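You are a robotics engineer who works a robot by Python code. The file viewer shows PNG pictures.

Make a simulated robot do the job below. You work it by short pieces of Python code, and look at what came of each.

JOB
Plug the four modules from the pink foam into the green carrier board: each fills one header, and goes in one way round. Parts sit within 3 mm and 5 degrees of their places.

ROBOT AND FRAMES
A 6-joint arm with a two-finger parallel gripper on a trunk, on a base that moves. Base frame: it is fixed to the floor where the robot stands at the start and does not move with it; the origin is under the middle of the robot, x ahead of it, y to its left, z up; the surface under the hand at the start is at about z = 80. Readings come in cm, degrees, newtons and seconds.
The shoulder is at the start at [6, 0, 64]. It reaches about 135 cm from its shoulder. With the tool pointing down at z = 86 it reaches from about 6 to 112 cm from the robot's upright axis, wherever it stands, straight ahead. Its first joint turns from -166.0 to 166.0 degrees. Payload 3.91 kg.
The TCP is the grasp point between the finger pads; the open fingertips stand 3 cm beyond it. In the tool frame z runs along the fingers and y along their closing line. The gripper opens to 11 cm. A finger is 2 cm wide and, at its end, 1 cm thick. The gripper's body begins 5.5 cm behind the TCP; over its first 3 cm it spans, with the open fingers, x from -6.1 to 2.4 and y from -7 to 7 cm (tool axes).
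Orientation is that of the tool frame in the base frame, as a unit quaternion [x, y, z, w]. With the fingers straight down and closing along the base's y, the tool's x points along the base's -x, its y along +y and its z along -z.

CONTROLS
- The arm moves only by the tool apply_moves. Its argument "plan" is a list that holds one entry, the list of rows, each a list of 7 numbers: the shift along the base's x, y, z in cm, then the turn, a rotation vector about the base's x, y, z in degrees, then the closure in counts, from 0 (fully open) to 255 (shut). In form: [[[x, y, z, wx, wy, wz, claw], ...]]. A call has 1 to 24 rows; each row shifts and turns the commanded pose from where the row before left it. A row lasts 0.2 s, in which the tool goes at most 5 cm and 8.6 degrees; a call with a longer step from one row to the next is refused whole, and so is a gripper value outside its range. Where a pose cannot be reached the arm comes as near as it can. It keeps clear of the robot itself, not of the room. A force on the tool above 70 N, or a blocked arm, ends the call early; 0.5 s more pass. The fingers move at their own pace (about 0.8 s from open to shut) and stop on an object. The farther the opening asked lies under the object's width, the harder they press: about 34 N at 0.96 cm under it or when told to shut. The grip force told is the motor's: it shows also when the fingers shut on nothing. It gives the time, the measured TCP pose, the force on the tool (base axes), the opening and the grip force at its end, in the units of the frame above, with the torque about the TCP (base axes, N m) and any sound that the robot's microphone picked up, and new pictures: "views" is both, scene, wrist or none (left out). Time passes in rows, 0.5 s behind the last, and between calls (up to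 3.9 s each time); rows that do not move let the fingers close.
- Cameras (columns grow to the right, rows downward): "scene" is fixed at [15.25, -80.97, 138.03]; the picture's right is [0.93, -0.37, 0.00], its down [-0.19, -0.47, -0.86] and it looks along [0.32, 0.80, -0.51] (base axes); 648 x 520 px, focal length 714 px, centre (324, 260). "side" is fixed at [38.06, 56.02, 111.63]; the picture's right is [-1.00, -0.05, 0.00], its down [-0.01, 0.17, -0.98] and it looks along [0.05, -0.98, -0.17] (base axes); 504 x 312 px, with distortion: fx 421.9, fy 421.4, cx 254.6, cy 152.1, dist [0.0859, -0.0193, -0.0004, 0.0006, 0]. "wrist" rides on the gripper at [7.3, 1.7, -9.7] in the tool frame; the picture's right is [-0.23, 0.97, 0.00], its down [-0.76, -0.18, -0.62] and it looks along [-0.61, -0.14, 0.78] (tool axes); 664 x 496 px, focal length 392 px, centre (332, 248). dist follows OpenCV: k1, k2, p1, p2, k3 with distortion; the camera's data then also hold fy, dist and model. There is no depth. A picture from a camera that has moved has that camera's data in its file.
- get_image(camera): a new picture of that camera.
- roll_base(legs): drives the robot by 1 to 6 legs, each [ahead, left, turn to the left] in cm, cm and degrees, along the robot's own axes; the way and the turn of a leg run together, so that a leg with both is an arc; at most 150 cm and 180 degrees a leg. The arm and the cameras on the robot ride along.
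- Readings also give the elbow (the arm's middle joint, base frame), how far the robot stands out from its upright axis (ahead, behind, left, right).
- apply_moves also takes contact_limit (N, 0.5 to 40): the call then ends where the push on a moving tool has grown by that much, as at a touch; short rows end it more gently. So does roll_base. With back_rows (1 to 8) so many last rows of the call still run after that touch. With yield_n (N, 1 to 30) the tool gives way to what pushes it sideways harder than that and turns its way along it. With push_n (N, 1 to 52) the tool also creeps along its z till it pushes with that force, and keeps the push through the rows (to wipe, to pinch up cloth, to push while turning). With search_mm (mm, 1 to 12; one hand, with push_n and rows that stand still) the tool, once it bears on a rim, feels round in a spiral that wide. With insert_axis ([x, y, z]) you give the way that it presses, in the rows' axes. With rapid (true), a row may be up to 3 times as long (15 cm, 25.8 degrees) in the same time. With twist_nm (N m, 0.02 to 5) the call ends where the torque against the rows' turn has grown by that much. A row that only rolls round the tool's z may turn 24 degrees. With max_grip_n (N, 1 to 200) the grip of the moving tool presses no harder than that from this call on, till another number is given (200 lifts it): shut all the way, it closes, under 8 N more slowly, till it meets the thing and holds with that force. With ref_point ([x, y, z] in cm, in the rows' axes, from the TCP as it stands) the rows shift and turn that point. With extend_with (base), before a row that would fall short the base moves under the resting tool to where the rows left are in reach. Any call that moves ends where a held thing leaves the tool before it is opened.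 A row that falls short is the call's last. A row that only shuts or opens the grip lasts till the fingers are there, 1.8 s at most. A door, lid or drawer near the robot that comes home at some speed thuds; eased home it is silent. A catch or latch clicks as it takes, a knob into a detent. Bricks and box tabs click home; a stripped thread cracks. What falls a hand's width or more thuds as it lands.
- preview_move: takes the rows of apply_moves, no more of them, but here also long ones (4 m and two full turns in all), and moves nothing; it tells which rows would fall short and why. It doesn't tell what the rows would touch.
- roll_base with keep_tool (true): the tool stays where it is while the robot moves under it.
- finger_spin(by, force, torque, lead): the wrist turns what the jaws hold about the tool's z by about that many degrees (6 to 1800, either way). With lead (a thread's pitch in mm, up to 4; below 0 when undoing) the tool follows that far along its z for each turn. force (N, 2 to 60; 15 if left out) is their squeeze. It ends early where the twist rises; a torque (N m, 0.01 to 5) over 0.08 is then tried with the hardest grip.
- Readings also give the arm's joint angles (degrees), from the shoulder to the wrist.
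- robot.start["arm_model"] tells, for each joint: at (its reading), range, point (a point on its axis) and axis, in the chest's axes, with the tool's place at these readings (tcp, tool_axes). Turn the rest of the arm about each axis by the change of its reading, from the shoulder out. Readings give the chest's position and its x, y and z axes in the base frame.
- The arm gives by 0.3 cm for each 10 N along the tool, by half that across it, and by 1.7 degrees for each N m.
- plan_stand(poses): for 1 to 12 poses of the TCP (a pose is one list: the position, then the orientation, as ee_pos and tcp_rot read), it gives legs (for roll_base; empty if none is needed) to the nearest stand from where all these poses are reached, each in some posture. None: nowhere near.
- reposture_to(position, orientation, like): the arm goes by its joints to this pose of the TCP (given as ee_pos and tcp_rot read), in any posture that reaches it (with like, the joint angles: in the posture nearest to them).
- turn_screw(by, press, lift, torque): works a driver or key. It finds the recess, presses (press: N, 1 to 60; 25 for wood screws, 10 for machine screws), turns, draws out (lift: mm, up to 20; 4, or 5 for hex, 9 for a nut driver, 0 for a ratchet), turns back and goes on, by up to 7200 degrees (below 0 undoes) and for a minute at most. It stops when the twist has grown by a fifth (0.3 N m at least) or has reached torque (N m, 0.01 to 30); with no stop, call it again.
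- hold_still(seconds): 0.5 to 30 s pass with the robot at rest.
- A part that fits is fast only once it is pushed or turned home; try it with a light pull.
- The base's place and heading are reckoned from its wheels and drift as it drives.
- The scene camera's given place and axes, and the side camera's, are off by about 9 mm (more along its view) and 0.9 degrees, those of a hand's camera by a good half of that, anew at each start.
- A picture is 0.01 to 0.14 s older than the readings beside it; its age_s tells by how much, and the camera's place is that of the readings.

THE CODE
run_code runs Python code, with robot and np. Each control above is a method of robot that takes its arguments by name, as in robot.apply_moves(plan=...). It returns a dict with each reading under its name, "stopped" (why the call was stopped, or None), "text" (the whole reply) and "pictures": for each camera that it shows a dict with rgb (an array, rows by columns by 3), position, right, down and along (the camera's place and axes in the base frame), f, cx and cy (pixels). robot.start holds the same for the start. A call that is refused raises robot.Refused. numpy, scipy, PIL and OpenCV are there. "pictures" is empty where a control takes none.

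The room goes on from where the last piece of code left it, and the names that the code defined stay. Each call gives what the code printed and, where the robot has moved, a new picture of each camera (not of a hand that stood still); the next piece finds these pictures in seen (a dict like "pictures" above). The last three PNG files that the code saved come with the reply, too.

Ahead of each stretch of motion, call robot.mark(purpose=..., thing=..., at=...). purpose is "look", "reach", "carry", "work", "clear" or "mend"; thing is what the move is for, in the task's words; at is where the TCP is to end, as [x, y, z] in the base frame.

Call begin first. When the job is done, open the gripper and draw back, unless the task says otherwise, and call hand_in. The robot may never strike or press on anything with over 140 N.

Request:
begin()

```text
The code runs in /workdir/runs/start0.
t: 0.0
ee_pos: [64.21, -9.86, 114.74]
tcp_rot: [0.0, 1.0, 0.0, 0.0]
force: [0.0, 0.0, 0.4]
wrist_torque: [0.0, -0.02, -0.04]
gripper_width: 11.02
finger_force: 0.1
joint angles: [9.7, 0.5, 0.0, 81.5, 0.0, 97.8, -9.7]
elbow: [10.99, -0.68, 123.38]
robot x, y, heading: [0.06, -0.04, 0.4]
stands out: [75.8, 30.5, 30.5, 30.5]
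chest position: [6.15, -0.03, 63.99]
chest axes: [[1.0, 0.0, -0.003], [0.0, 1.0, 0.0004], [0.003, -0.0004, 1.0]]
at 0 s; pictures: scene, wrist, side
```

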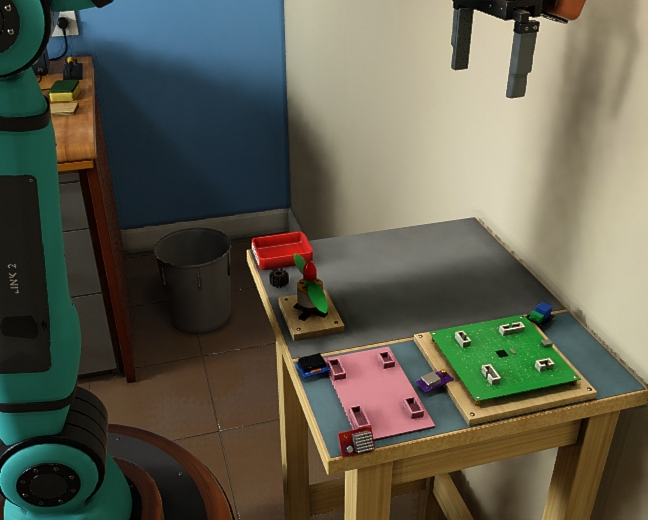

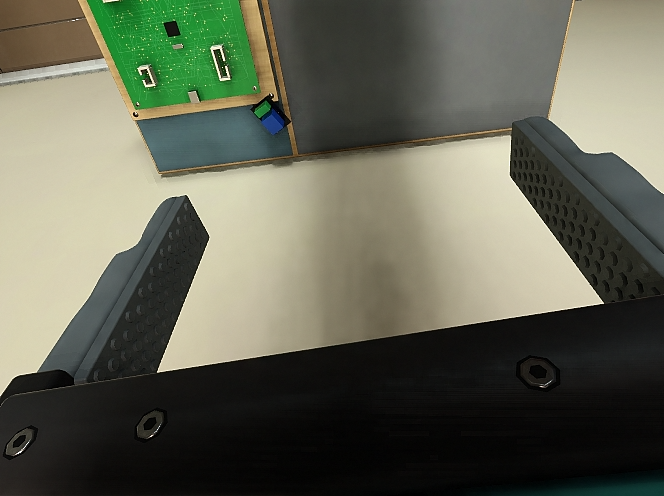

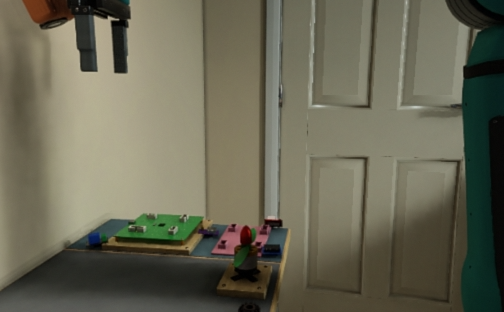

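```python
from PIL import Image
import cv2
print(robot.start.keys())
for k,v in robot.start.items():
    if k not in ('pictures','text'): print(k,v)
P=robot.start['pictures']
for k,v in P.items():
    print(k,{a:b for a,b in v.items() if a!='rgb'})
def crop(p,box,s,name):
    im=Image.fromarray(p['rgb'] if isinstance(p,dict) else p).crop(box)
    im=im.resize((int(im.width*s),int(im.height*s)),Image.LANCZOS); im.save(name)
crop(P['scene'],(280,290,620,470),4,'a.png')
crop(P['wrist'],(70,0,330,160),5,'b.png')
crop(P['side'],(70,195,310,305),5,'c.png')
```

```text
dict_keys(['stopped', 'text', 't', 'ee_pos', 'tcp_rot', 'force', 'wrist_torque', 'gripper_width', 'finger_force', 'joint angles', 'elbow', 'robot x, y, heading', 'stands out', 'chest position', 'chest axes', 'pictures', 'arm_model'])
stopped None
t 0.0
ee_pos [64.21, -9.86, 114.74]
tcp_rot [0.0, 1.0, 0.0, 0.0]
force [0.0, 0.0, 0.4]
wrist_torque [0.0, -0.02, -0.04]
gripper_width 11.02
finger_force 0.1
joint angles [9.7, 0.5, 0.0, 81.5, 0.0, 97.8, -9.7]
elbow [10.99, -0.68, 123.38]
robot x, y, heading [0.06, -0.04, 0.4]
stands out [75.8, 30.5, 30.5, 30.5]
chest position [6.15, -0.03, 63.99]
chest axes [[1.0, 0.0, -0.003], [0.0, 1.0, 0.0004], [0.003, -0.0004, 1.0]]
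arm_model {'at': [9.73, 0.5, 0.0, 81.49, 0.02, 97.85, -9.72], 'range': [[-164.0, 164.0], [-84.0, 118.0], [0.0, 0.0], [2.0, 147.0], [-164.0, 164.0], [-115.0, 115.0], [-172.0, 172.0]], 'point': [[-0.15, 0.02, -14.93], [-0.19, 0.02, 0.07], [-0.09, 0.0, 17.85], [4.7, -0.83, 59.32], [21.14, -3.64, 66.39], [57.44, -9.87, 71.68], [57.48, -9.87, 64.68]], 'axis': [[0.003, -0.0004, -1.0], [0.1689, 0.9856, 0.0002], [0.0, 0.0, 0.0], [0.1689, 0.9856, 0.0002], [0.9756, -0.1672, 0.1423], [0.1689, 0.9856, 0.0006], [0.0058, -0.0004, -1.0]], 'slides': [False, False, False, False, False, False, False], 'tcp': [57.56, -9.87, 51.19], 'tool_axes': [[-1.0, 0.0, -0.0058], [0.0, 1.0, -0.0004], [0.0058, -0.0004, -1.0]]}
scene {'position': array([ 15.25, -80.97, 138.03]), 'right': array([ 0.9283, -0.3719,  0.    ]), 'down': array([-0.1901, -0.4745, -0.8595]), 'along': array([ 0.3196,  0.7978, -0.5112]), 'f': 714.3, 'cx': 324.0, 'cy': 260.0, 'age_s': 0.037}
wrist {'position': array([ 56.92,  -8.26, 124.32]), 'right': array([ 2.290e-01,  9.735e-01, -1.000e-04]), 'down': array([ 0.7613, -0.1791,  0.6231]), 'along': array([ 0.6065, -0.1427, -0.7821]), 'f': 392.0, 'cx': 332.0, 'cy': 248.0, 'age_s': 0.036}
side {'position': array([ 38.06,  56.02, 111.63]), 'right': array([-0.9988, -0.0498,  0.    ]), 'down': array([-0.0086,  0.1725, -0.985 ]), 'along': array([ 0.0491, -0.9837, -0.1728]), 'f': 421.9, 'cx': 254.6, 'cy': 152.1, 'fy': 421.4, 'dist': array([ 0.0859, -0.0193, -0.0004,  0.0006,  0.    ]), 'model': 'radial', 'age_s': 0.025}
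at 0 s; pictures: a.png, b.png, c.png
```

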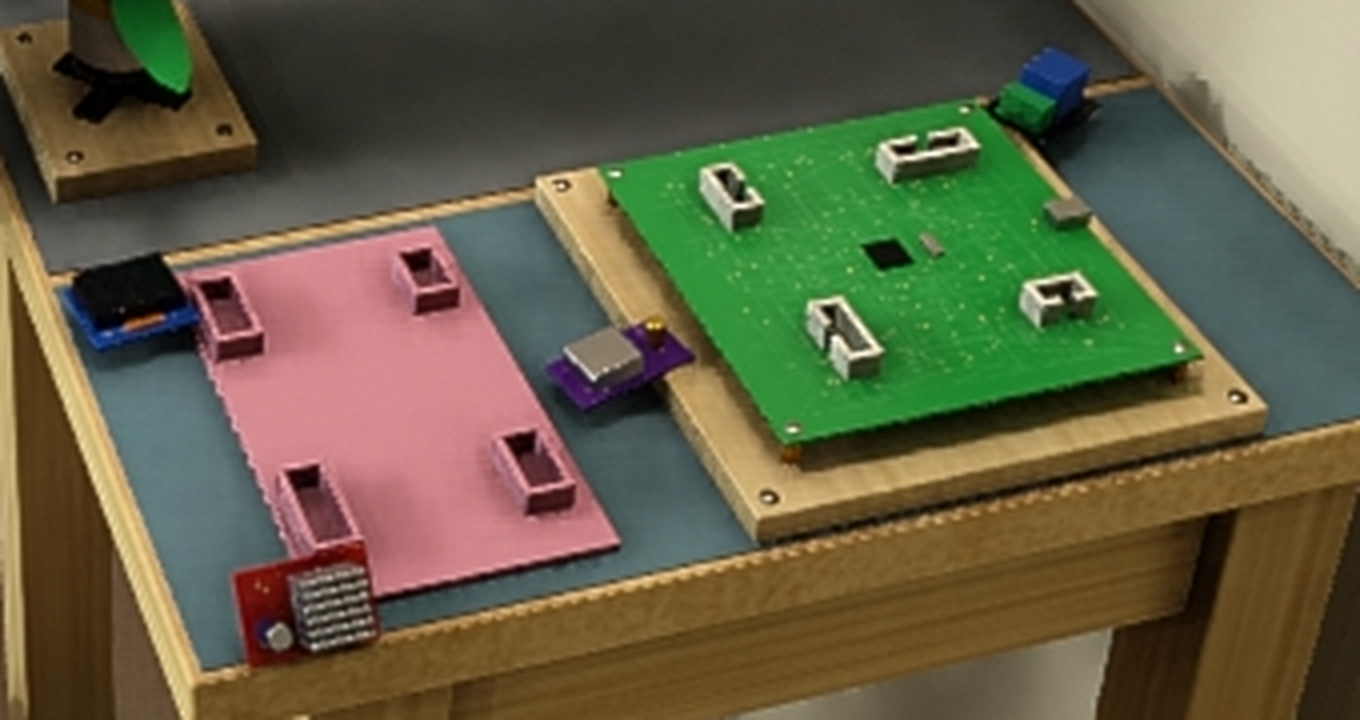

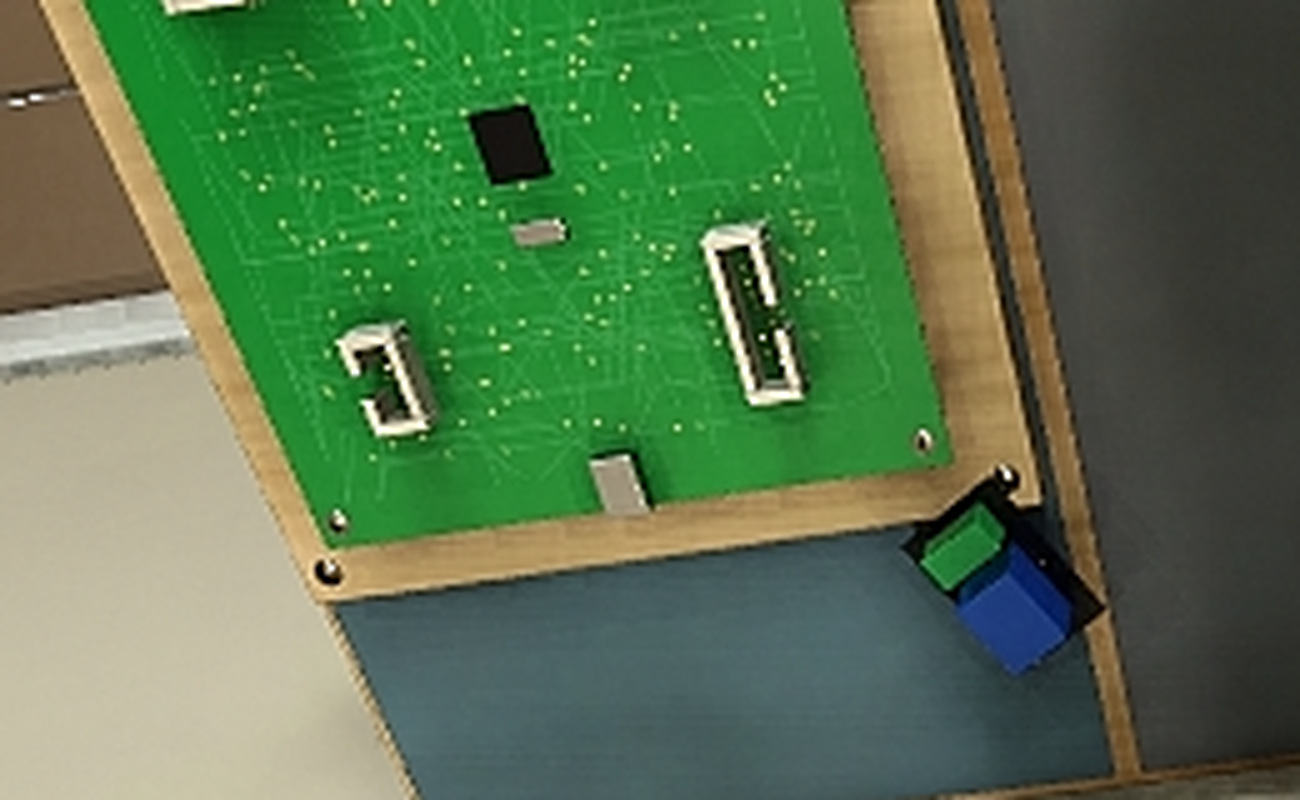

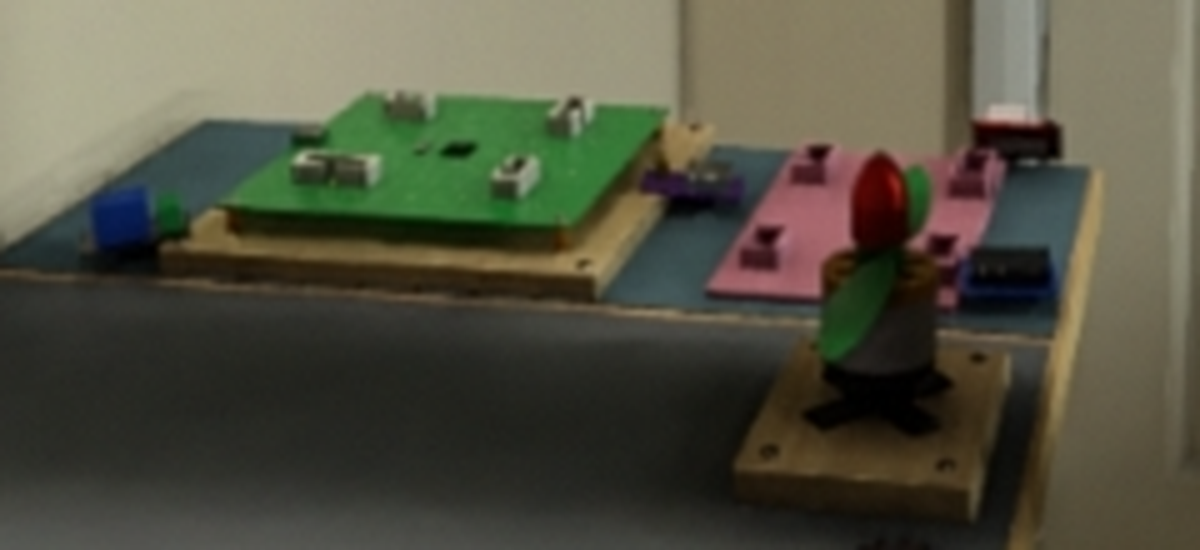

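```python
from scipy.spatial.transform import Rotation as R
def ray(p,u,v):
    if 'dist' in p:
        K=np.array([[p['f'],0,p['cx']],[0,p['fy'],p['cy']],[0,0,1]])
        x,y=cv2.undistortPoints(np.array([[[u,v]]],float),K,np.array(p['dist']))[0,0]
    else:
        x,y=(u-p['cx'])/p['f'],(v-p['cy'])/p['f']
    d=np.array(p['along'])+x*np.array(p['right'])+y*np.array(p['down'])
    return np.array(p['position'],float),d/np.linalg.norm(d)
def onz(p,u,v,z):
    o,d=ray(p,u,v); return o+d*(z-o[2])/d[2]
def proj(p,X):
    X=np.atleast_2d(X)-np.array(p['position'])
    x=X@p['right']/(X@p['along']); y=X@p['down']/(X@p['along'])
    if 'dist' in p:
        k1,k2,p1,p2,k3=p['dist']; r2=x*x+y*y; s=1+k1*r2+k2*r2**2+k3*r2**3
        x,y=x*s+2*p1*x*y+p2*(r2+2*x*x), y*s+p1*(r2+2*y*y)+2*p2*x*y
    return np.stack([p['cx']+p['f']*x,p['cy']+p.get('fy',p['f'])*y],1)
def tri(obs):
    A=np.zeros((3,3));b=np.zeros(3)
    for p,u,v in obs:
        o,d=ray(p,u,v);M=np.eye(3)-np.outer(d,d);A+=M;b+=M@o
    X=np.linalg.solve(A,b)
    return X,[np.round(proj(p,X)[0]-[u,v],1).tolist() for p,u,v in obs]
np.set_printoptions(precision=2,suppress=True,linewidth=150)
S,W,D=P['scene'],P['wrist'],P['side']
s=lambda u,v:(S,280+u/4,290+v/4)
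w=lambda u,v:(W,70+u/5,v/5)
d=lambda u,v:(D,70+u/5,195+v/5)
print('chip',tri([s(887,254),w(510,145),d(457,150)]))
print('corner far',tri([s(975,100),w(952,463),d(220,207)]))
print('corner near',tri([s(1204,356),w(328,548),d(367,94)]))
print('c3',tri([s(598,167),d(592,226)]))
print('c4',tri([s(785,441),d(670,108)]))
print('foam',tri([s(436,228),d(707,292)]))
print('relay',tri([s(1056,62),w(1005,628),d(120,190)]))
print('purple',tri([s(603,350),d(710,165)]))
print('blue',tri([s(125,278),d(1008,252)]))
print('red',tri([s(330,605),d(1015,110)]))
crop(S,(325,410,395,470),14,'a.png')
crop(S,(285,340,355,395),14,'b.png')
crop(S,(400,355,470,410),14,'c.png')
```

```text
chip (array([ 60.78, -24.39,  82.87]), [[-5.3, 3.3], [3.2, 7.4], [0.1, -1.9]])
corner far (array([ 68.17, -18.43,  82.7 ]), [[-5.5, 3.8], [1.3, 6.1], [-0.5, -2.0]])
corner near (array([ 66.78, -31.85,  82.69]), [[-5.4, 4.1], [2.8, 5.5], [-0.0, -1.8]])
c3 (array([ 54.63, -17.18,  82.74]), [[-5.6, 4.3], [-4.1, -2.7]])
c4 (array([ 53.69, -30.28,  82.63]), [[-3.9, 3.0], [-2.2, -1.4]])
foam (array([ 49.96, -15.58,  80.75]), [[-4.0, 2.6], [-3.0, -1.6]])
relay (array([ 71.59, -18.27,  83.31]), [[-4.3, 3.4], [2.0, 6.0], [0.6, -1.6]])
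purple (array([ 51.1 , -24.44,  82.24]), [[-3.8, 2.7], [-2.4, -1.4]])
blue (array([ 39.12, -15.81,  82.25]), [[-4.1, 1.7], [-2.9, -1.0]])
red (array([ 39.05, -30.99,  82.45]), [[-5.5, 2.6], [-2.8, -1.0]])
at 0 s; pictures: a.png, b.png, c.png
```

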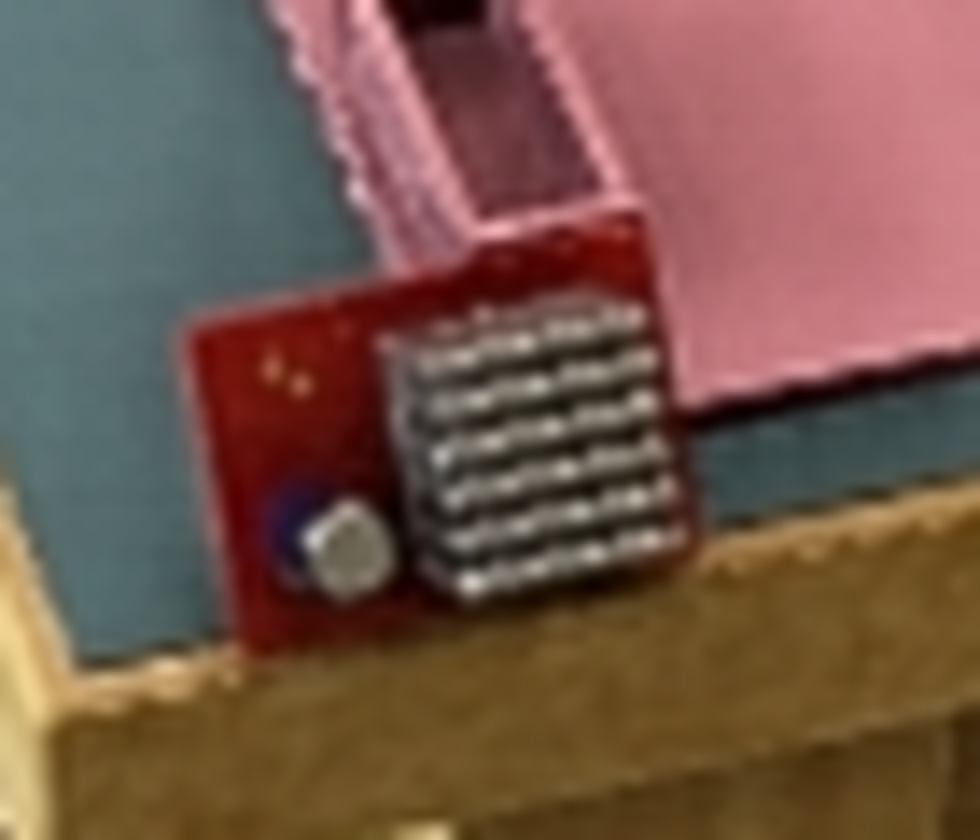

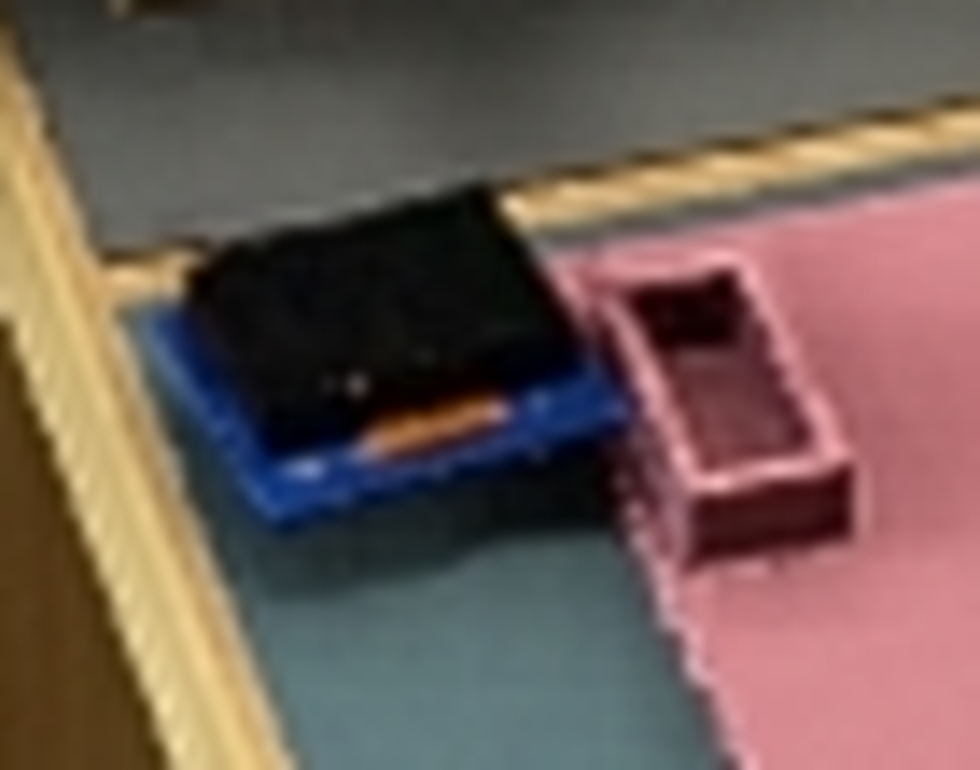

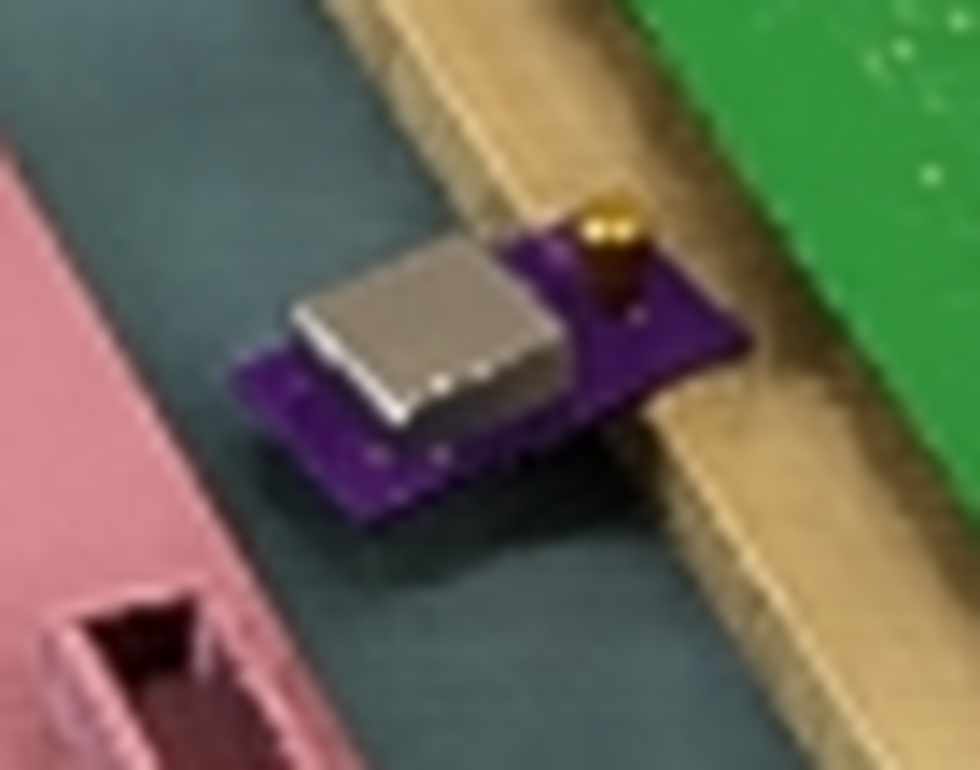

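```python
for n,(u,v) in dict(tl=(248,252),tr=(476,218),br=(647,392),bl=(329,461),midr=(566,310),midl=(293,360)).items():
    print(n,onz(S,u-5,v+3.5,80))
for n,(u,v) in dict(a=(159,173),b=(295,156),c=(550,124),d=(135,121)).items():
    print(n,onz(W,u+2,v+6,80))
print('prop top',tri([(S,310,261),d(880,152)]))
print('prop base',tri([s(57,178),d(1010,358)]))
crop(S,(515,290,570,335),16,'a.png')
crop(W,(240,85,305,145),14,'b.png')
crop(D,(190,205,295,265),12,'c.png')
```

```text
tl [39.98 15.75 80.  ]
tr [80.27 12.26 80.  ]
br [ 75.22 -34.3   80.  ]
bl [ 35.57 -30.24  80.  ]
midr [ 77.09 -16.56  80.  ]
midl [ 37.64 -12.71  80.  ]
a [ 75.44 -34.89  80.  ]
b [ 77.13 -17.44  80.  ]
c [80.04 12.65 80.  ]
d [ 68.64 -34.26  80.  ]
prop top (array([42.97, -5.44, 89.71]), [[-3.9, 2.2], [-3.5, -1.6]])
prop base (array([39.12, -9.14, 81.4 ]), [[-4.9, 1.9], [-4.0, -1.3]])
at 0 s; pictures: a.png, b.png, c.png
```

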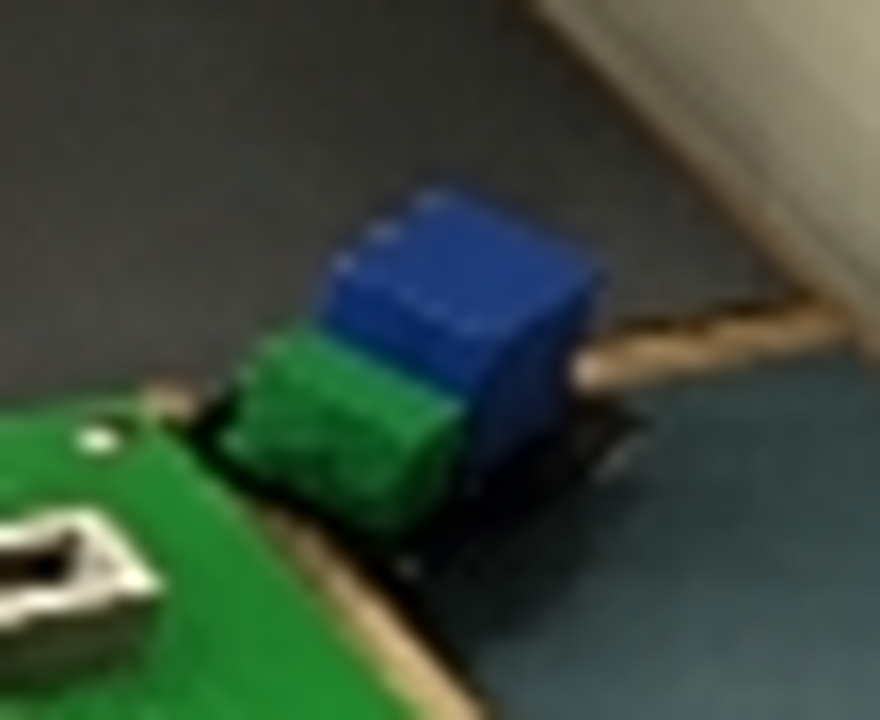

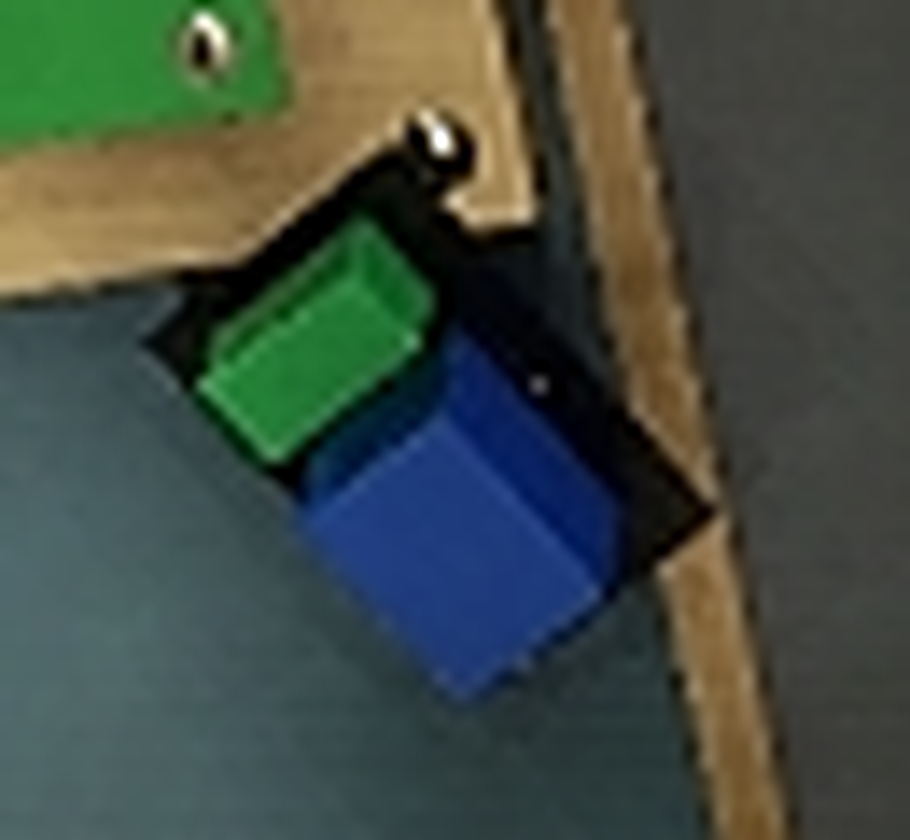

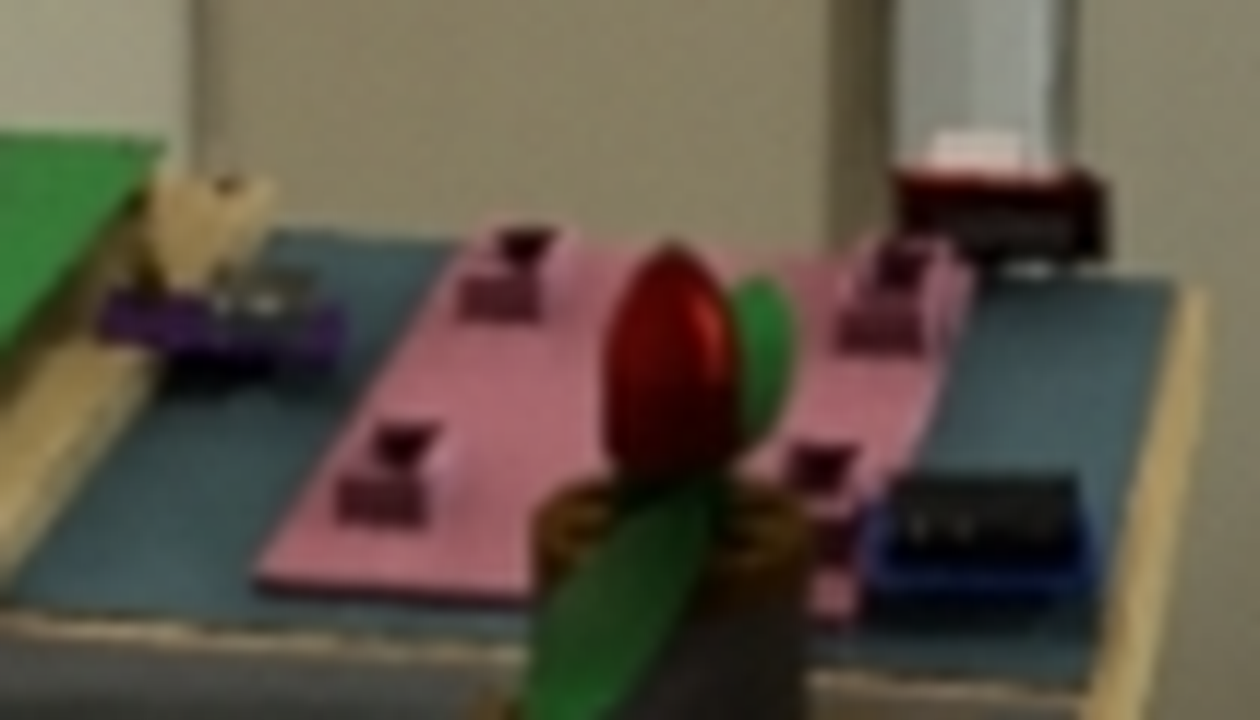

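```python
import pickle
class St: pass
st=St(); st.r=robot.start; st.claw=0; st.pos=np.array(robot.start['ee_pos']); st.rot=R.from_quat(robot.start['tcp_rot'])
shots={}
def keep(name,r,p=None):
    p=p or r['pictures']['wrist']
    q=dict(p); q['ee']=np.array(r['ee_pos']); q['rot']=np.array(r['tcp_rot']); q['gw']=r['gripper_width']; shots[name]=q
    pickle.dump(shots,open('shots.pkl','wb')); return q
keep('w0',robot.start)
R0=R.from_quat([0,1,0,0])
def ori(yaw,tilt=0,roll=0):
    # yaw about base z; tilt about tool y (positive lowers the camera); roll about tool x
    return R.from_euler('z',yaw,degrees=True)*R0*R.from_euler('y',-tilt,degrees=True)*R.from_euler('x',roll,degrees=True)
def rows_to(ways,vmax=4.0,wmax=7.0,nmin=2,p0=None,r0=None,c0=None):
    # ways: list of (pos,rot,claw); one eased path through them
    ps=[st.pos if p0 is None else p0]+[np.array(x[0],float) for x in ways]; rs=[st.rot if r0 is None else r0]+[x[1] for x in ways]; cs=[st.claw if c0 is None else c0]+[x[2] for x in ways]
    L=[max(np.linalg.norm(ps[i+1]-ps[i])/vmax,np.degrees((rs[i+1]*rs[i].inv()).magnitude())/wmax,1e-3) for i in range(len(ways))]
    cum=np.r_[0,np.cumsum(L)]
    n=max(nmin,int(np.ceil(cum[-1]))+2)
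    wgt=np.ones(n); 
    if n>=4: wgt[0]=wgt[-1]=0.35; wgt[1]=wgt[-2]=0.75
    sN=np.cumsum(wgt)/wgt.sum()*cum[-1]
    rows=[];pp,rr=ps[0],rs[0]
    for s_ in sN:
        i=min(np.searchsorted(cum,s_-1e-9)-1,len(L)-1); f=(s_-cum[i])/L[i]
        p=ps[i]+f*(ps[i+1]-ps[i]); r=R.from_rotvec((rs[i+1]*rs[i].inv()).as_rotvec()*f)*rs[i]
        rows.append([*(p-pp),*np.degrees((r*rr.inv()).as_rotvec()),int(round(cs[i]+f*(cs[i+1]-cs[i])))]); pp,rr=p,r
    return [[float(a) for a in x] for x in rows]
def show(r):
    print({k:r.get(k) for k in ('t','stopped','ee_pos','tcp_rot','force','wrist_torque','gripper_width','finger_force','joint angles')})
    for l in r['text'].split('\n'):
        if any(k in l.lower() for k in ('sound','click','thud','short','heard')): print('  >>',l)
def run(rows,**kw):
    r=None
    for i in range(0,len(rows),24):
        r=robot.apply_moves(plan=[rows[i:i+24]],**kw); st.r=r; st.claw=rows[i:i+24][-1][6]
        st.pos=np.array(r['ee_pos']); st.rot=R.from_quat(r['tcp_rot'])
        if r['stopped']: break
    show(r); return r
def go(ways,vmax=4.0,wmax=7.0,nmin=2,**kw):
    return run(rows_to(ways,vmax,wmax,nmin),**kw)
for t in (0,30): print(t,ori(0,t).apply([7.3,1.7,-9.7]),ori(0,t).apply([0,0,1]))
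robot.mark(purpose='look',thing='the headers of the green carrier board, on the way to the modules',at=[52,-24,96])
r=go([([52,-24,96],ori(0),0)],views='wrist')
print(r['text'])
p=keep('w1',r); print({a:b for a,b in p.items() if a!='rgb'})
crop(p,(100,0,564,300),3,'a.png')
```

```text
0 [-7.3  1.7  9.7] [ 0.  0. -1.]
30 [-11.17   1.7    4.75] [ 0.5   0.   -0.87]
{'t': 3.0, 'stopped': None, 'ee_pos': [51.95, -23.96, 96.09], 'tcp_rot': [0.0, 1.0, 0.0, -0.001], 'force': [-0.4, 0.1, 0.0], 'wrist_torque': [-0.02, 0.02, 0.0], 'gripper_width': 11.02, 'finger_force': 0.1, 'joint angles': [27.5, -7.3, 0.0, 109.0, 0.0, 78.2, -27.5]}
t: 3.0
ee_pos: [51.95, -23.96, 96.09]
tcp_rot: [0.0, 1.0, 0.0, -0.001]
force: [-0.4, 0.1, 0.0]
wrist_torque: [-0.02, 0.02, 0.0]
gripper_width: 11.02
finger_force: 0.1
joint angles: [27.5, -7.3, 0.0, 109.0, 0.0, 78.2, -27.5]
elbow: [3.29, 1.1, 123.34]
joints allow a turn about the tool's z of: [200.0, -140.0]
robot x, y, heading: [0.06, -0.04, 0.4]
stands out: [63.5, 30.5, 30.5, 30.9]
chest position: [6.1, -0.05, 63.99]
chest axes: [[1.0, 0.0, -0.0022], [0.0, 1.0, 0.0006], [0.0022, -0.0006, 1.0]]
{'position': array([ 44.78, -22.18, 105.71]), 'right': array([ 0.23,  0.97, -0.  ]), 'down': array([ 0.76, -0.18,  0.62]), 'along': array([ 0.61, -0.14, -0.78]), 'f': 392.0, 'cx': 332.0, 'cy': 248.0, 'age_s': 0.033, 'ee': array([ 51.95, -23.96,  96.09]), 'rot': array([ 0.,  1.,  0., -0.]), 'gw': 11.02}
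at 3 s; pictures: scene, wrist, side, a.png
```

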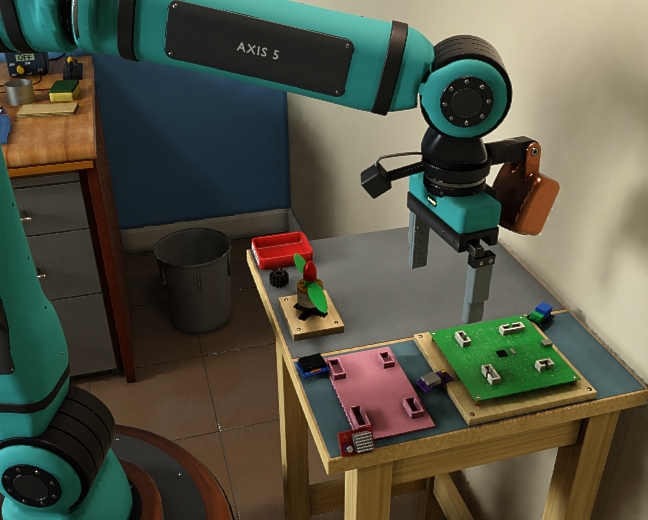

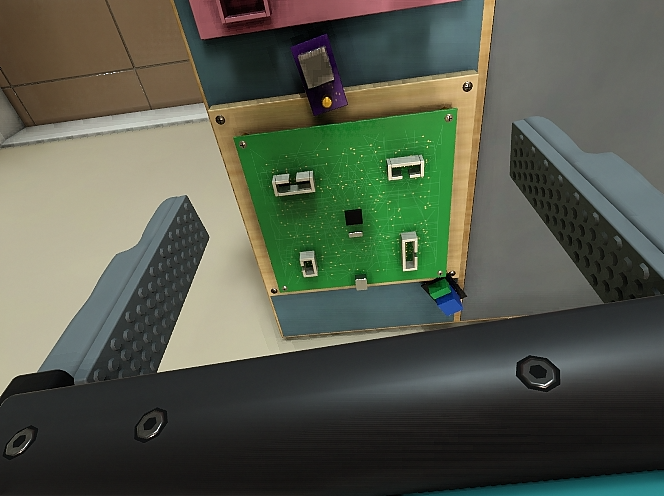

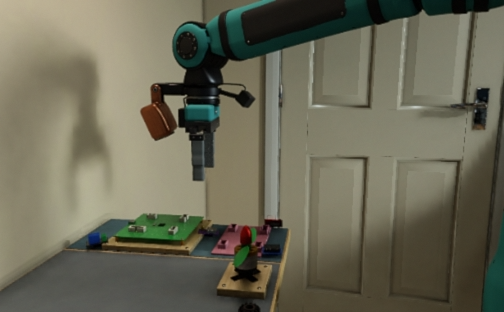

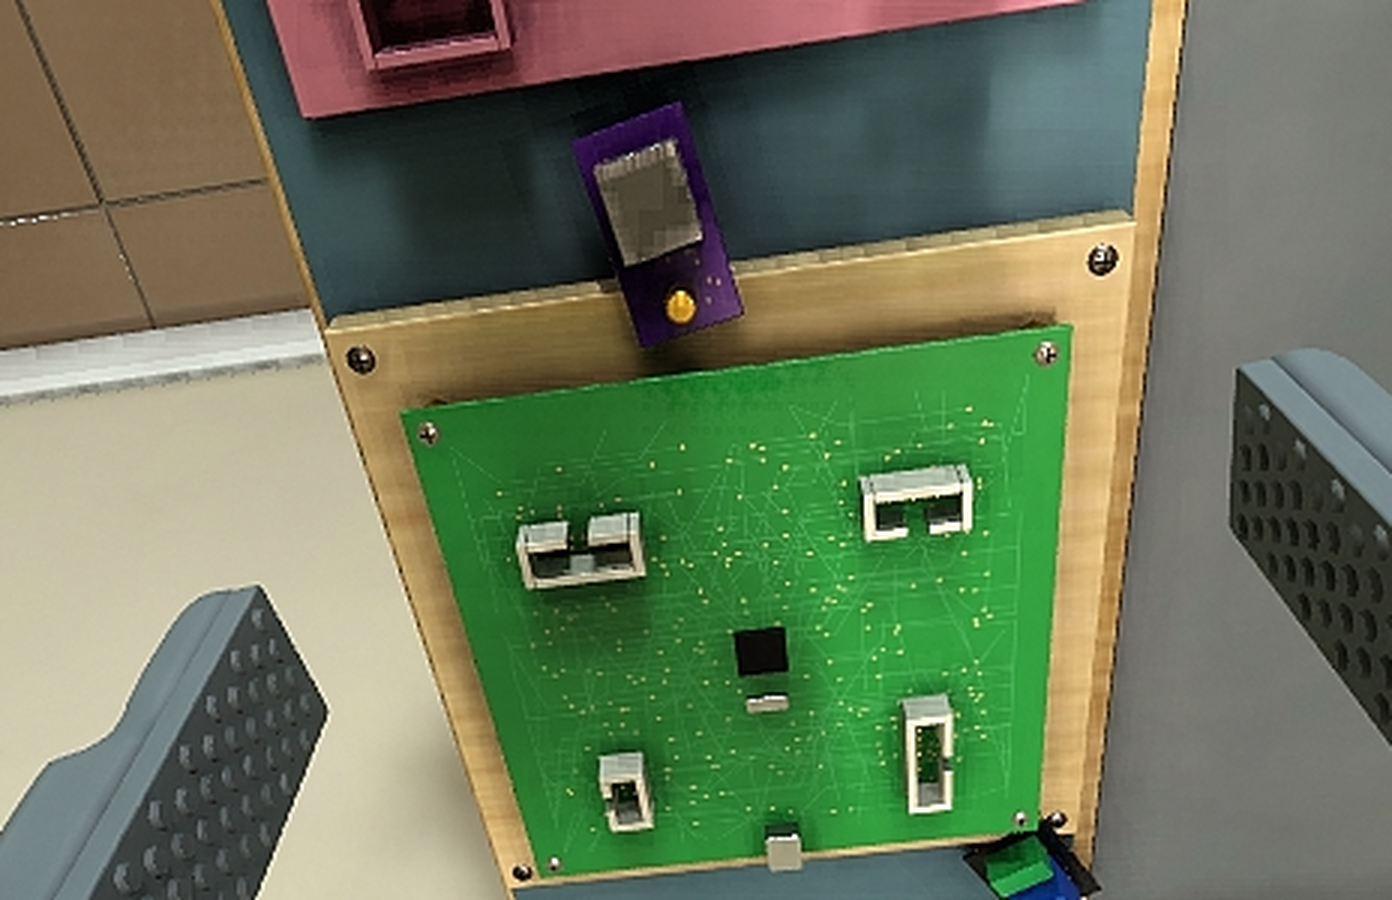

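```python
keep('s1',r,seen['scene']); keep('d1',r,seen['side']); keep('s0',robot.start,S); keep('d0',robot.start,D)
W1=shots['w1'];S1=shots['s1'];D1=shots['d1']
for u,v in [(25,128),(203,104)]: print('floor/baseboard',onz(W1,u,v,0))
for u,v in [(0,148),(207,121)]: print('baseboard top',onz(W1,u,v,10),onz(W1,u,v,8))
for u,v in [(0,74),(103,58)]: print('floor w0',onz(W,u,v,0))
for u,v in [(284,339),(460,321)]: print('table edge',onz(W1,u,v,80))
crop(S1,(340,100,580,340),4,'a.png')
crop(D1,(130,50,270,190),7,'b.png')
crop(W1,(0,80,240,180),5,'c.png')
```

```text
floor/baseboard [  66.16 -114.62    0.  ]
floor/baseboard [ 71.22 -63.72   0.  ]
baseboard top [  67.28 -115.95   10.  ] [  67.75 -117.91    8.  ]
baseboard top [ 72.82 -60.6   10.  ] [ 73.4  -61.41   8.  ]
floor w0 [  65.68 -112.51    0.  ]
floor w0 [ 68.82 -79.89   0.  ]
table edge [ 75.29 -34.36  80.  ]
table edge [ 76.55 -16.63  80.  ]
at 3 s; pictures: a.png, b.png, c.png
```

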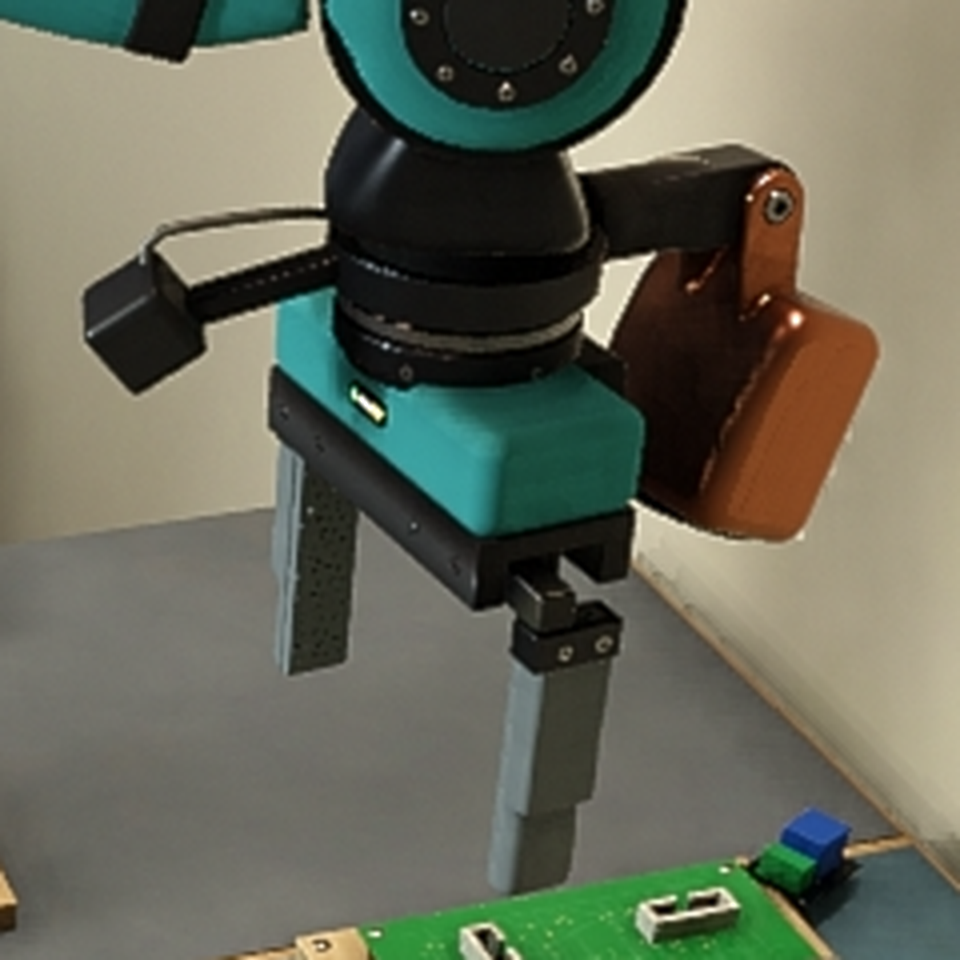

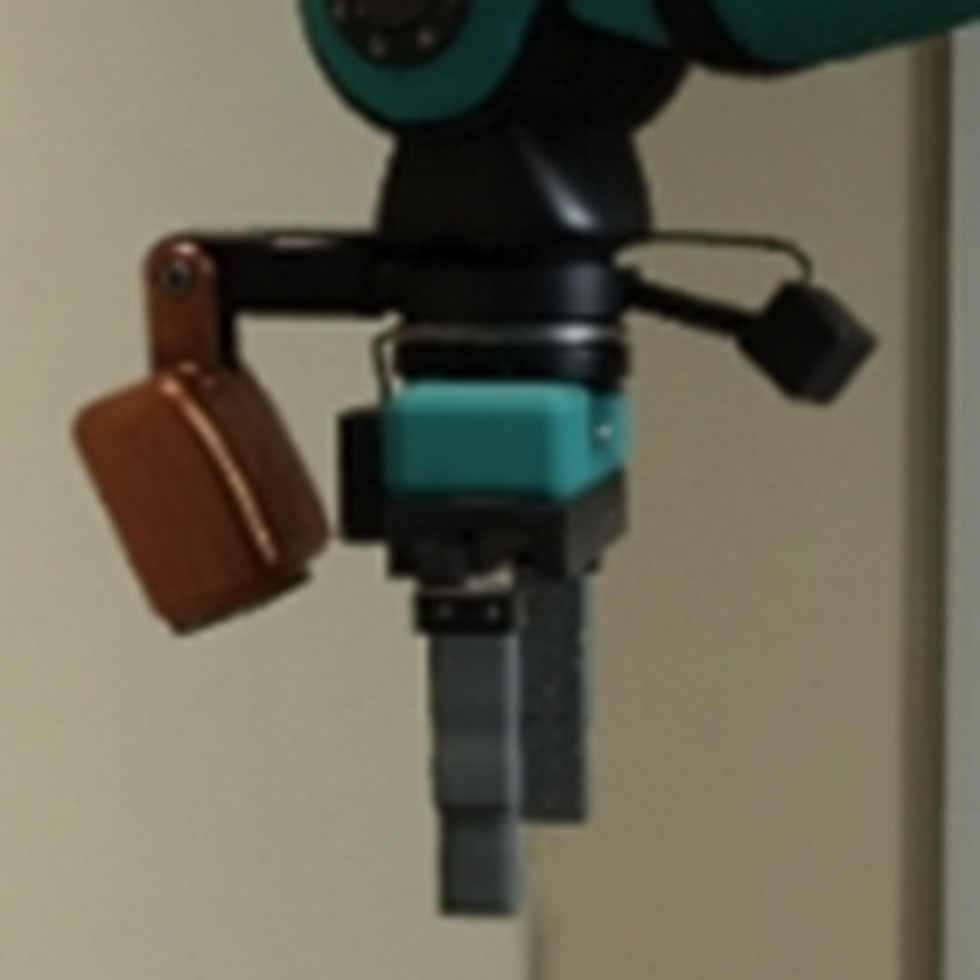

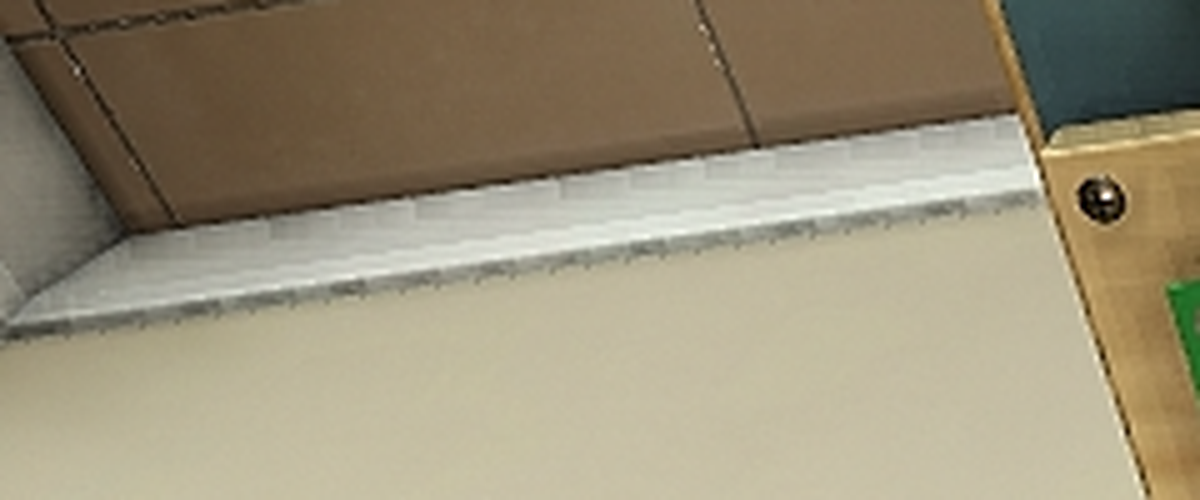

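```python
Wt=dict(position=np.array([7.3,1.7,-9.7]))
Rc_nom=R0.inv().as_matrix()@np.array([W['right'],W['down'],W['along']]).T
tc_nom=R0.inv().apply(W['position']-np.array(robot.start['ee_pos']))
print(Rc_nom,tc_nom)
def camat(pos,rot,Rc=None,tc=None):
    Rc=Rc_nom if Rc is None else Rc; tc=tc_nom if tc is None else tc
    M=rot.as_matrix()@Rc
    return dict(position=np.array(pos)+rot.apply(tc),right=M[:,0],down=M[:,1],along=M[:,2],f=392.,cx=332.,cy=248.)
mods=np.array([[39.1,-15.8,81],[39,-30.8,81],[51.3,-24.3,81],[71.3,-18.3,81]])
for pos,rot in [([40,-23,93],ori(0,12)),([33,-23,86.5],ori(0,55)),([33,-23,86.5],ori(0,58)),([33,-23,86.5],ori(5,58))]:
    c=camat(pos,rot); print(c['position'],proj(c,mods).round().tolist())
rows=rows_to([([40,-23,93],ori(0,12),0),([35,-23,90],ori(0,40),0),([33,-23,86.5],ori(0,58),0)])
print(len(rows)); print(robot.preview_move(plan=[rows])['text'])
```

```text
[[-0.23 -0.76 -0.61]
 [ 0.97 -0.18 -0.14]
 [ 0.   -0.62  0.78]] [ 7.29  1.6  -9.58]
[ 30.88 -21.4  100.85] [[470.0, 6.0], [171.0, 82.0], [343.0, 218.0], [434.0, 331.0]]
[ 20.97 -21.4   86.02] [[492.0, 79.0], [172.0, 153.0], [335.0, 162.0], [401.0, 175.0]]
[ 21.01 -21.4   85.39] [[493.0, 69.0], [167.0, 146.0], [332.0, 149.0], [399.0, 158.0]]
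[ 20.92 -22.45  85.39] [[476.0, 77.0], [149.0, 146.0], [311.0, 153.0], [372.0, 164.0]]
12
every row is in reach
at 3 s; pictures: scene, wrist, side
```

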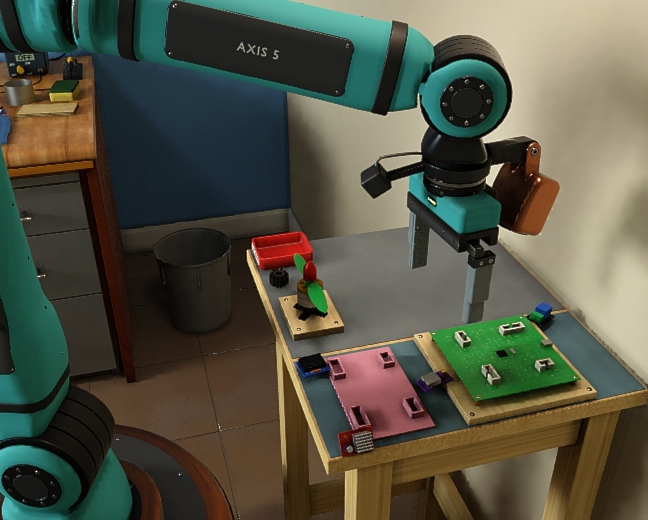

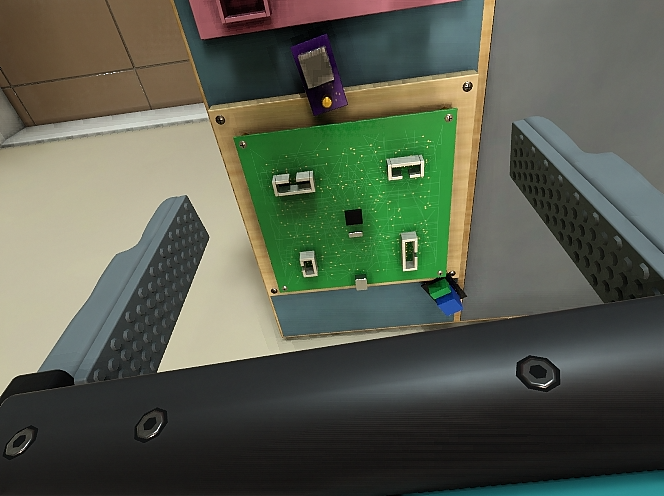

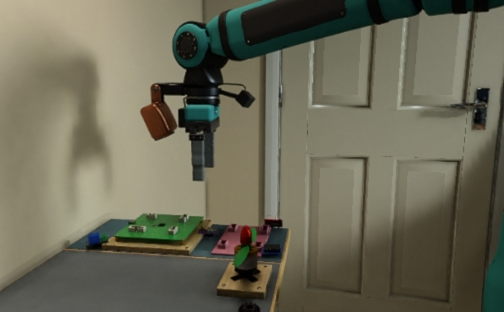

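```python
robot.mark(purpose='look',thing='the modules, on the way in',at=[37,-24,92])
r=go([([37,-24,92],ori(0,12),0)],views='wrist')
p=keep('w2',r)
crop(p,(100,0,564,300),3,'a.png')
```

```text
{'t': 5.4, 'stopped': None, 'ee_pos': [36.96, -24.12, 92.12], 'tcp_rot': [-0.001, 0.994, -0.001, 0.105], 'force': [0.6, 0.7, -0.6], 'wrist_torque': [0.03, -0.02, -0.02], 'gripper_width': 11.02, 'finger_force': 0.1, 'joint angles': [42.1, -22.6, 0.0, 126.1, 8.7, 67.6, -44.9]}
at 5 s; pictures: scene, wrist, side, a.png
```

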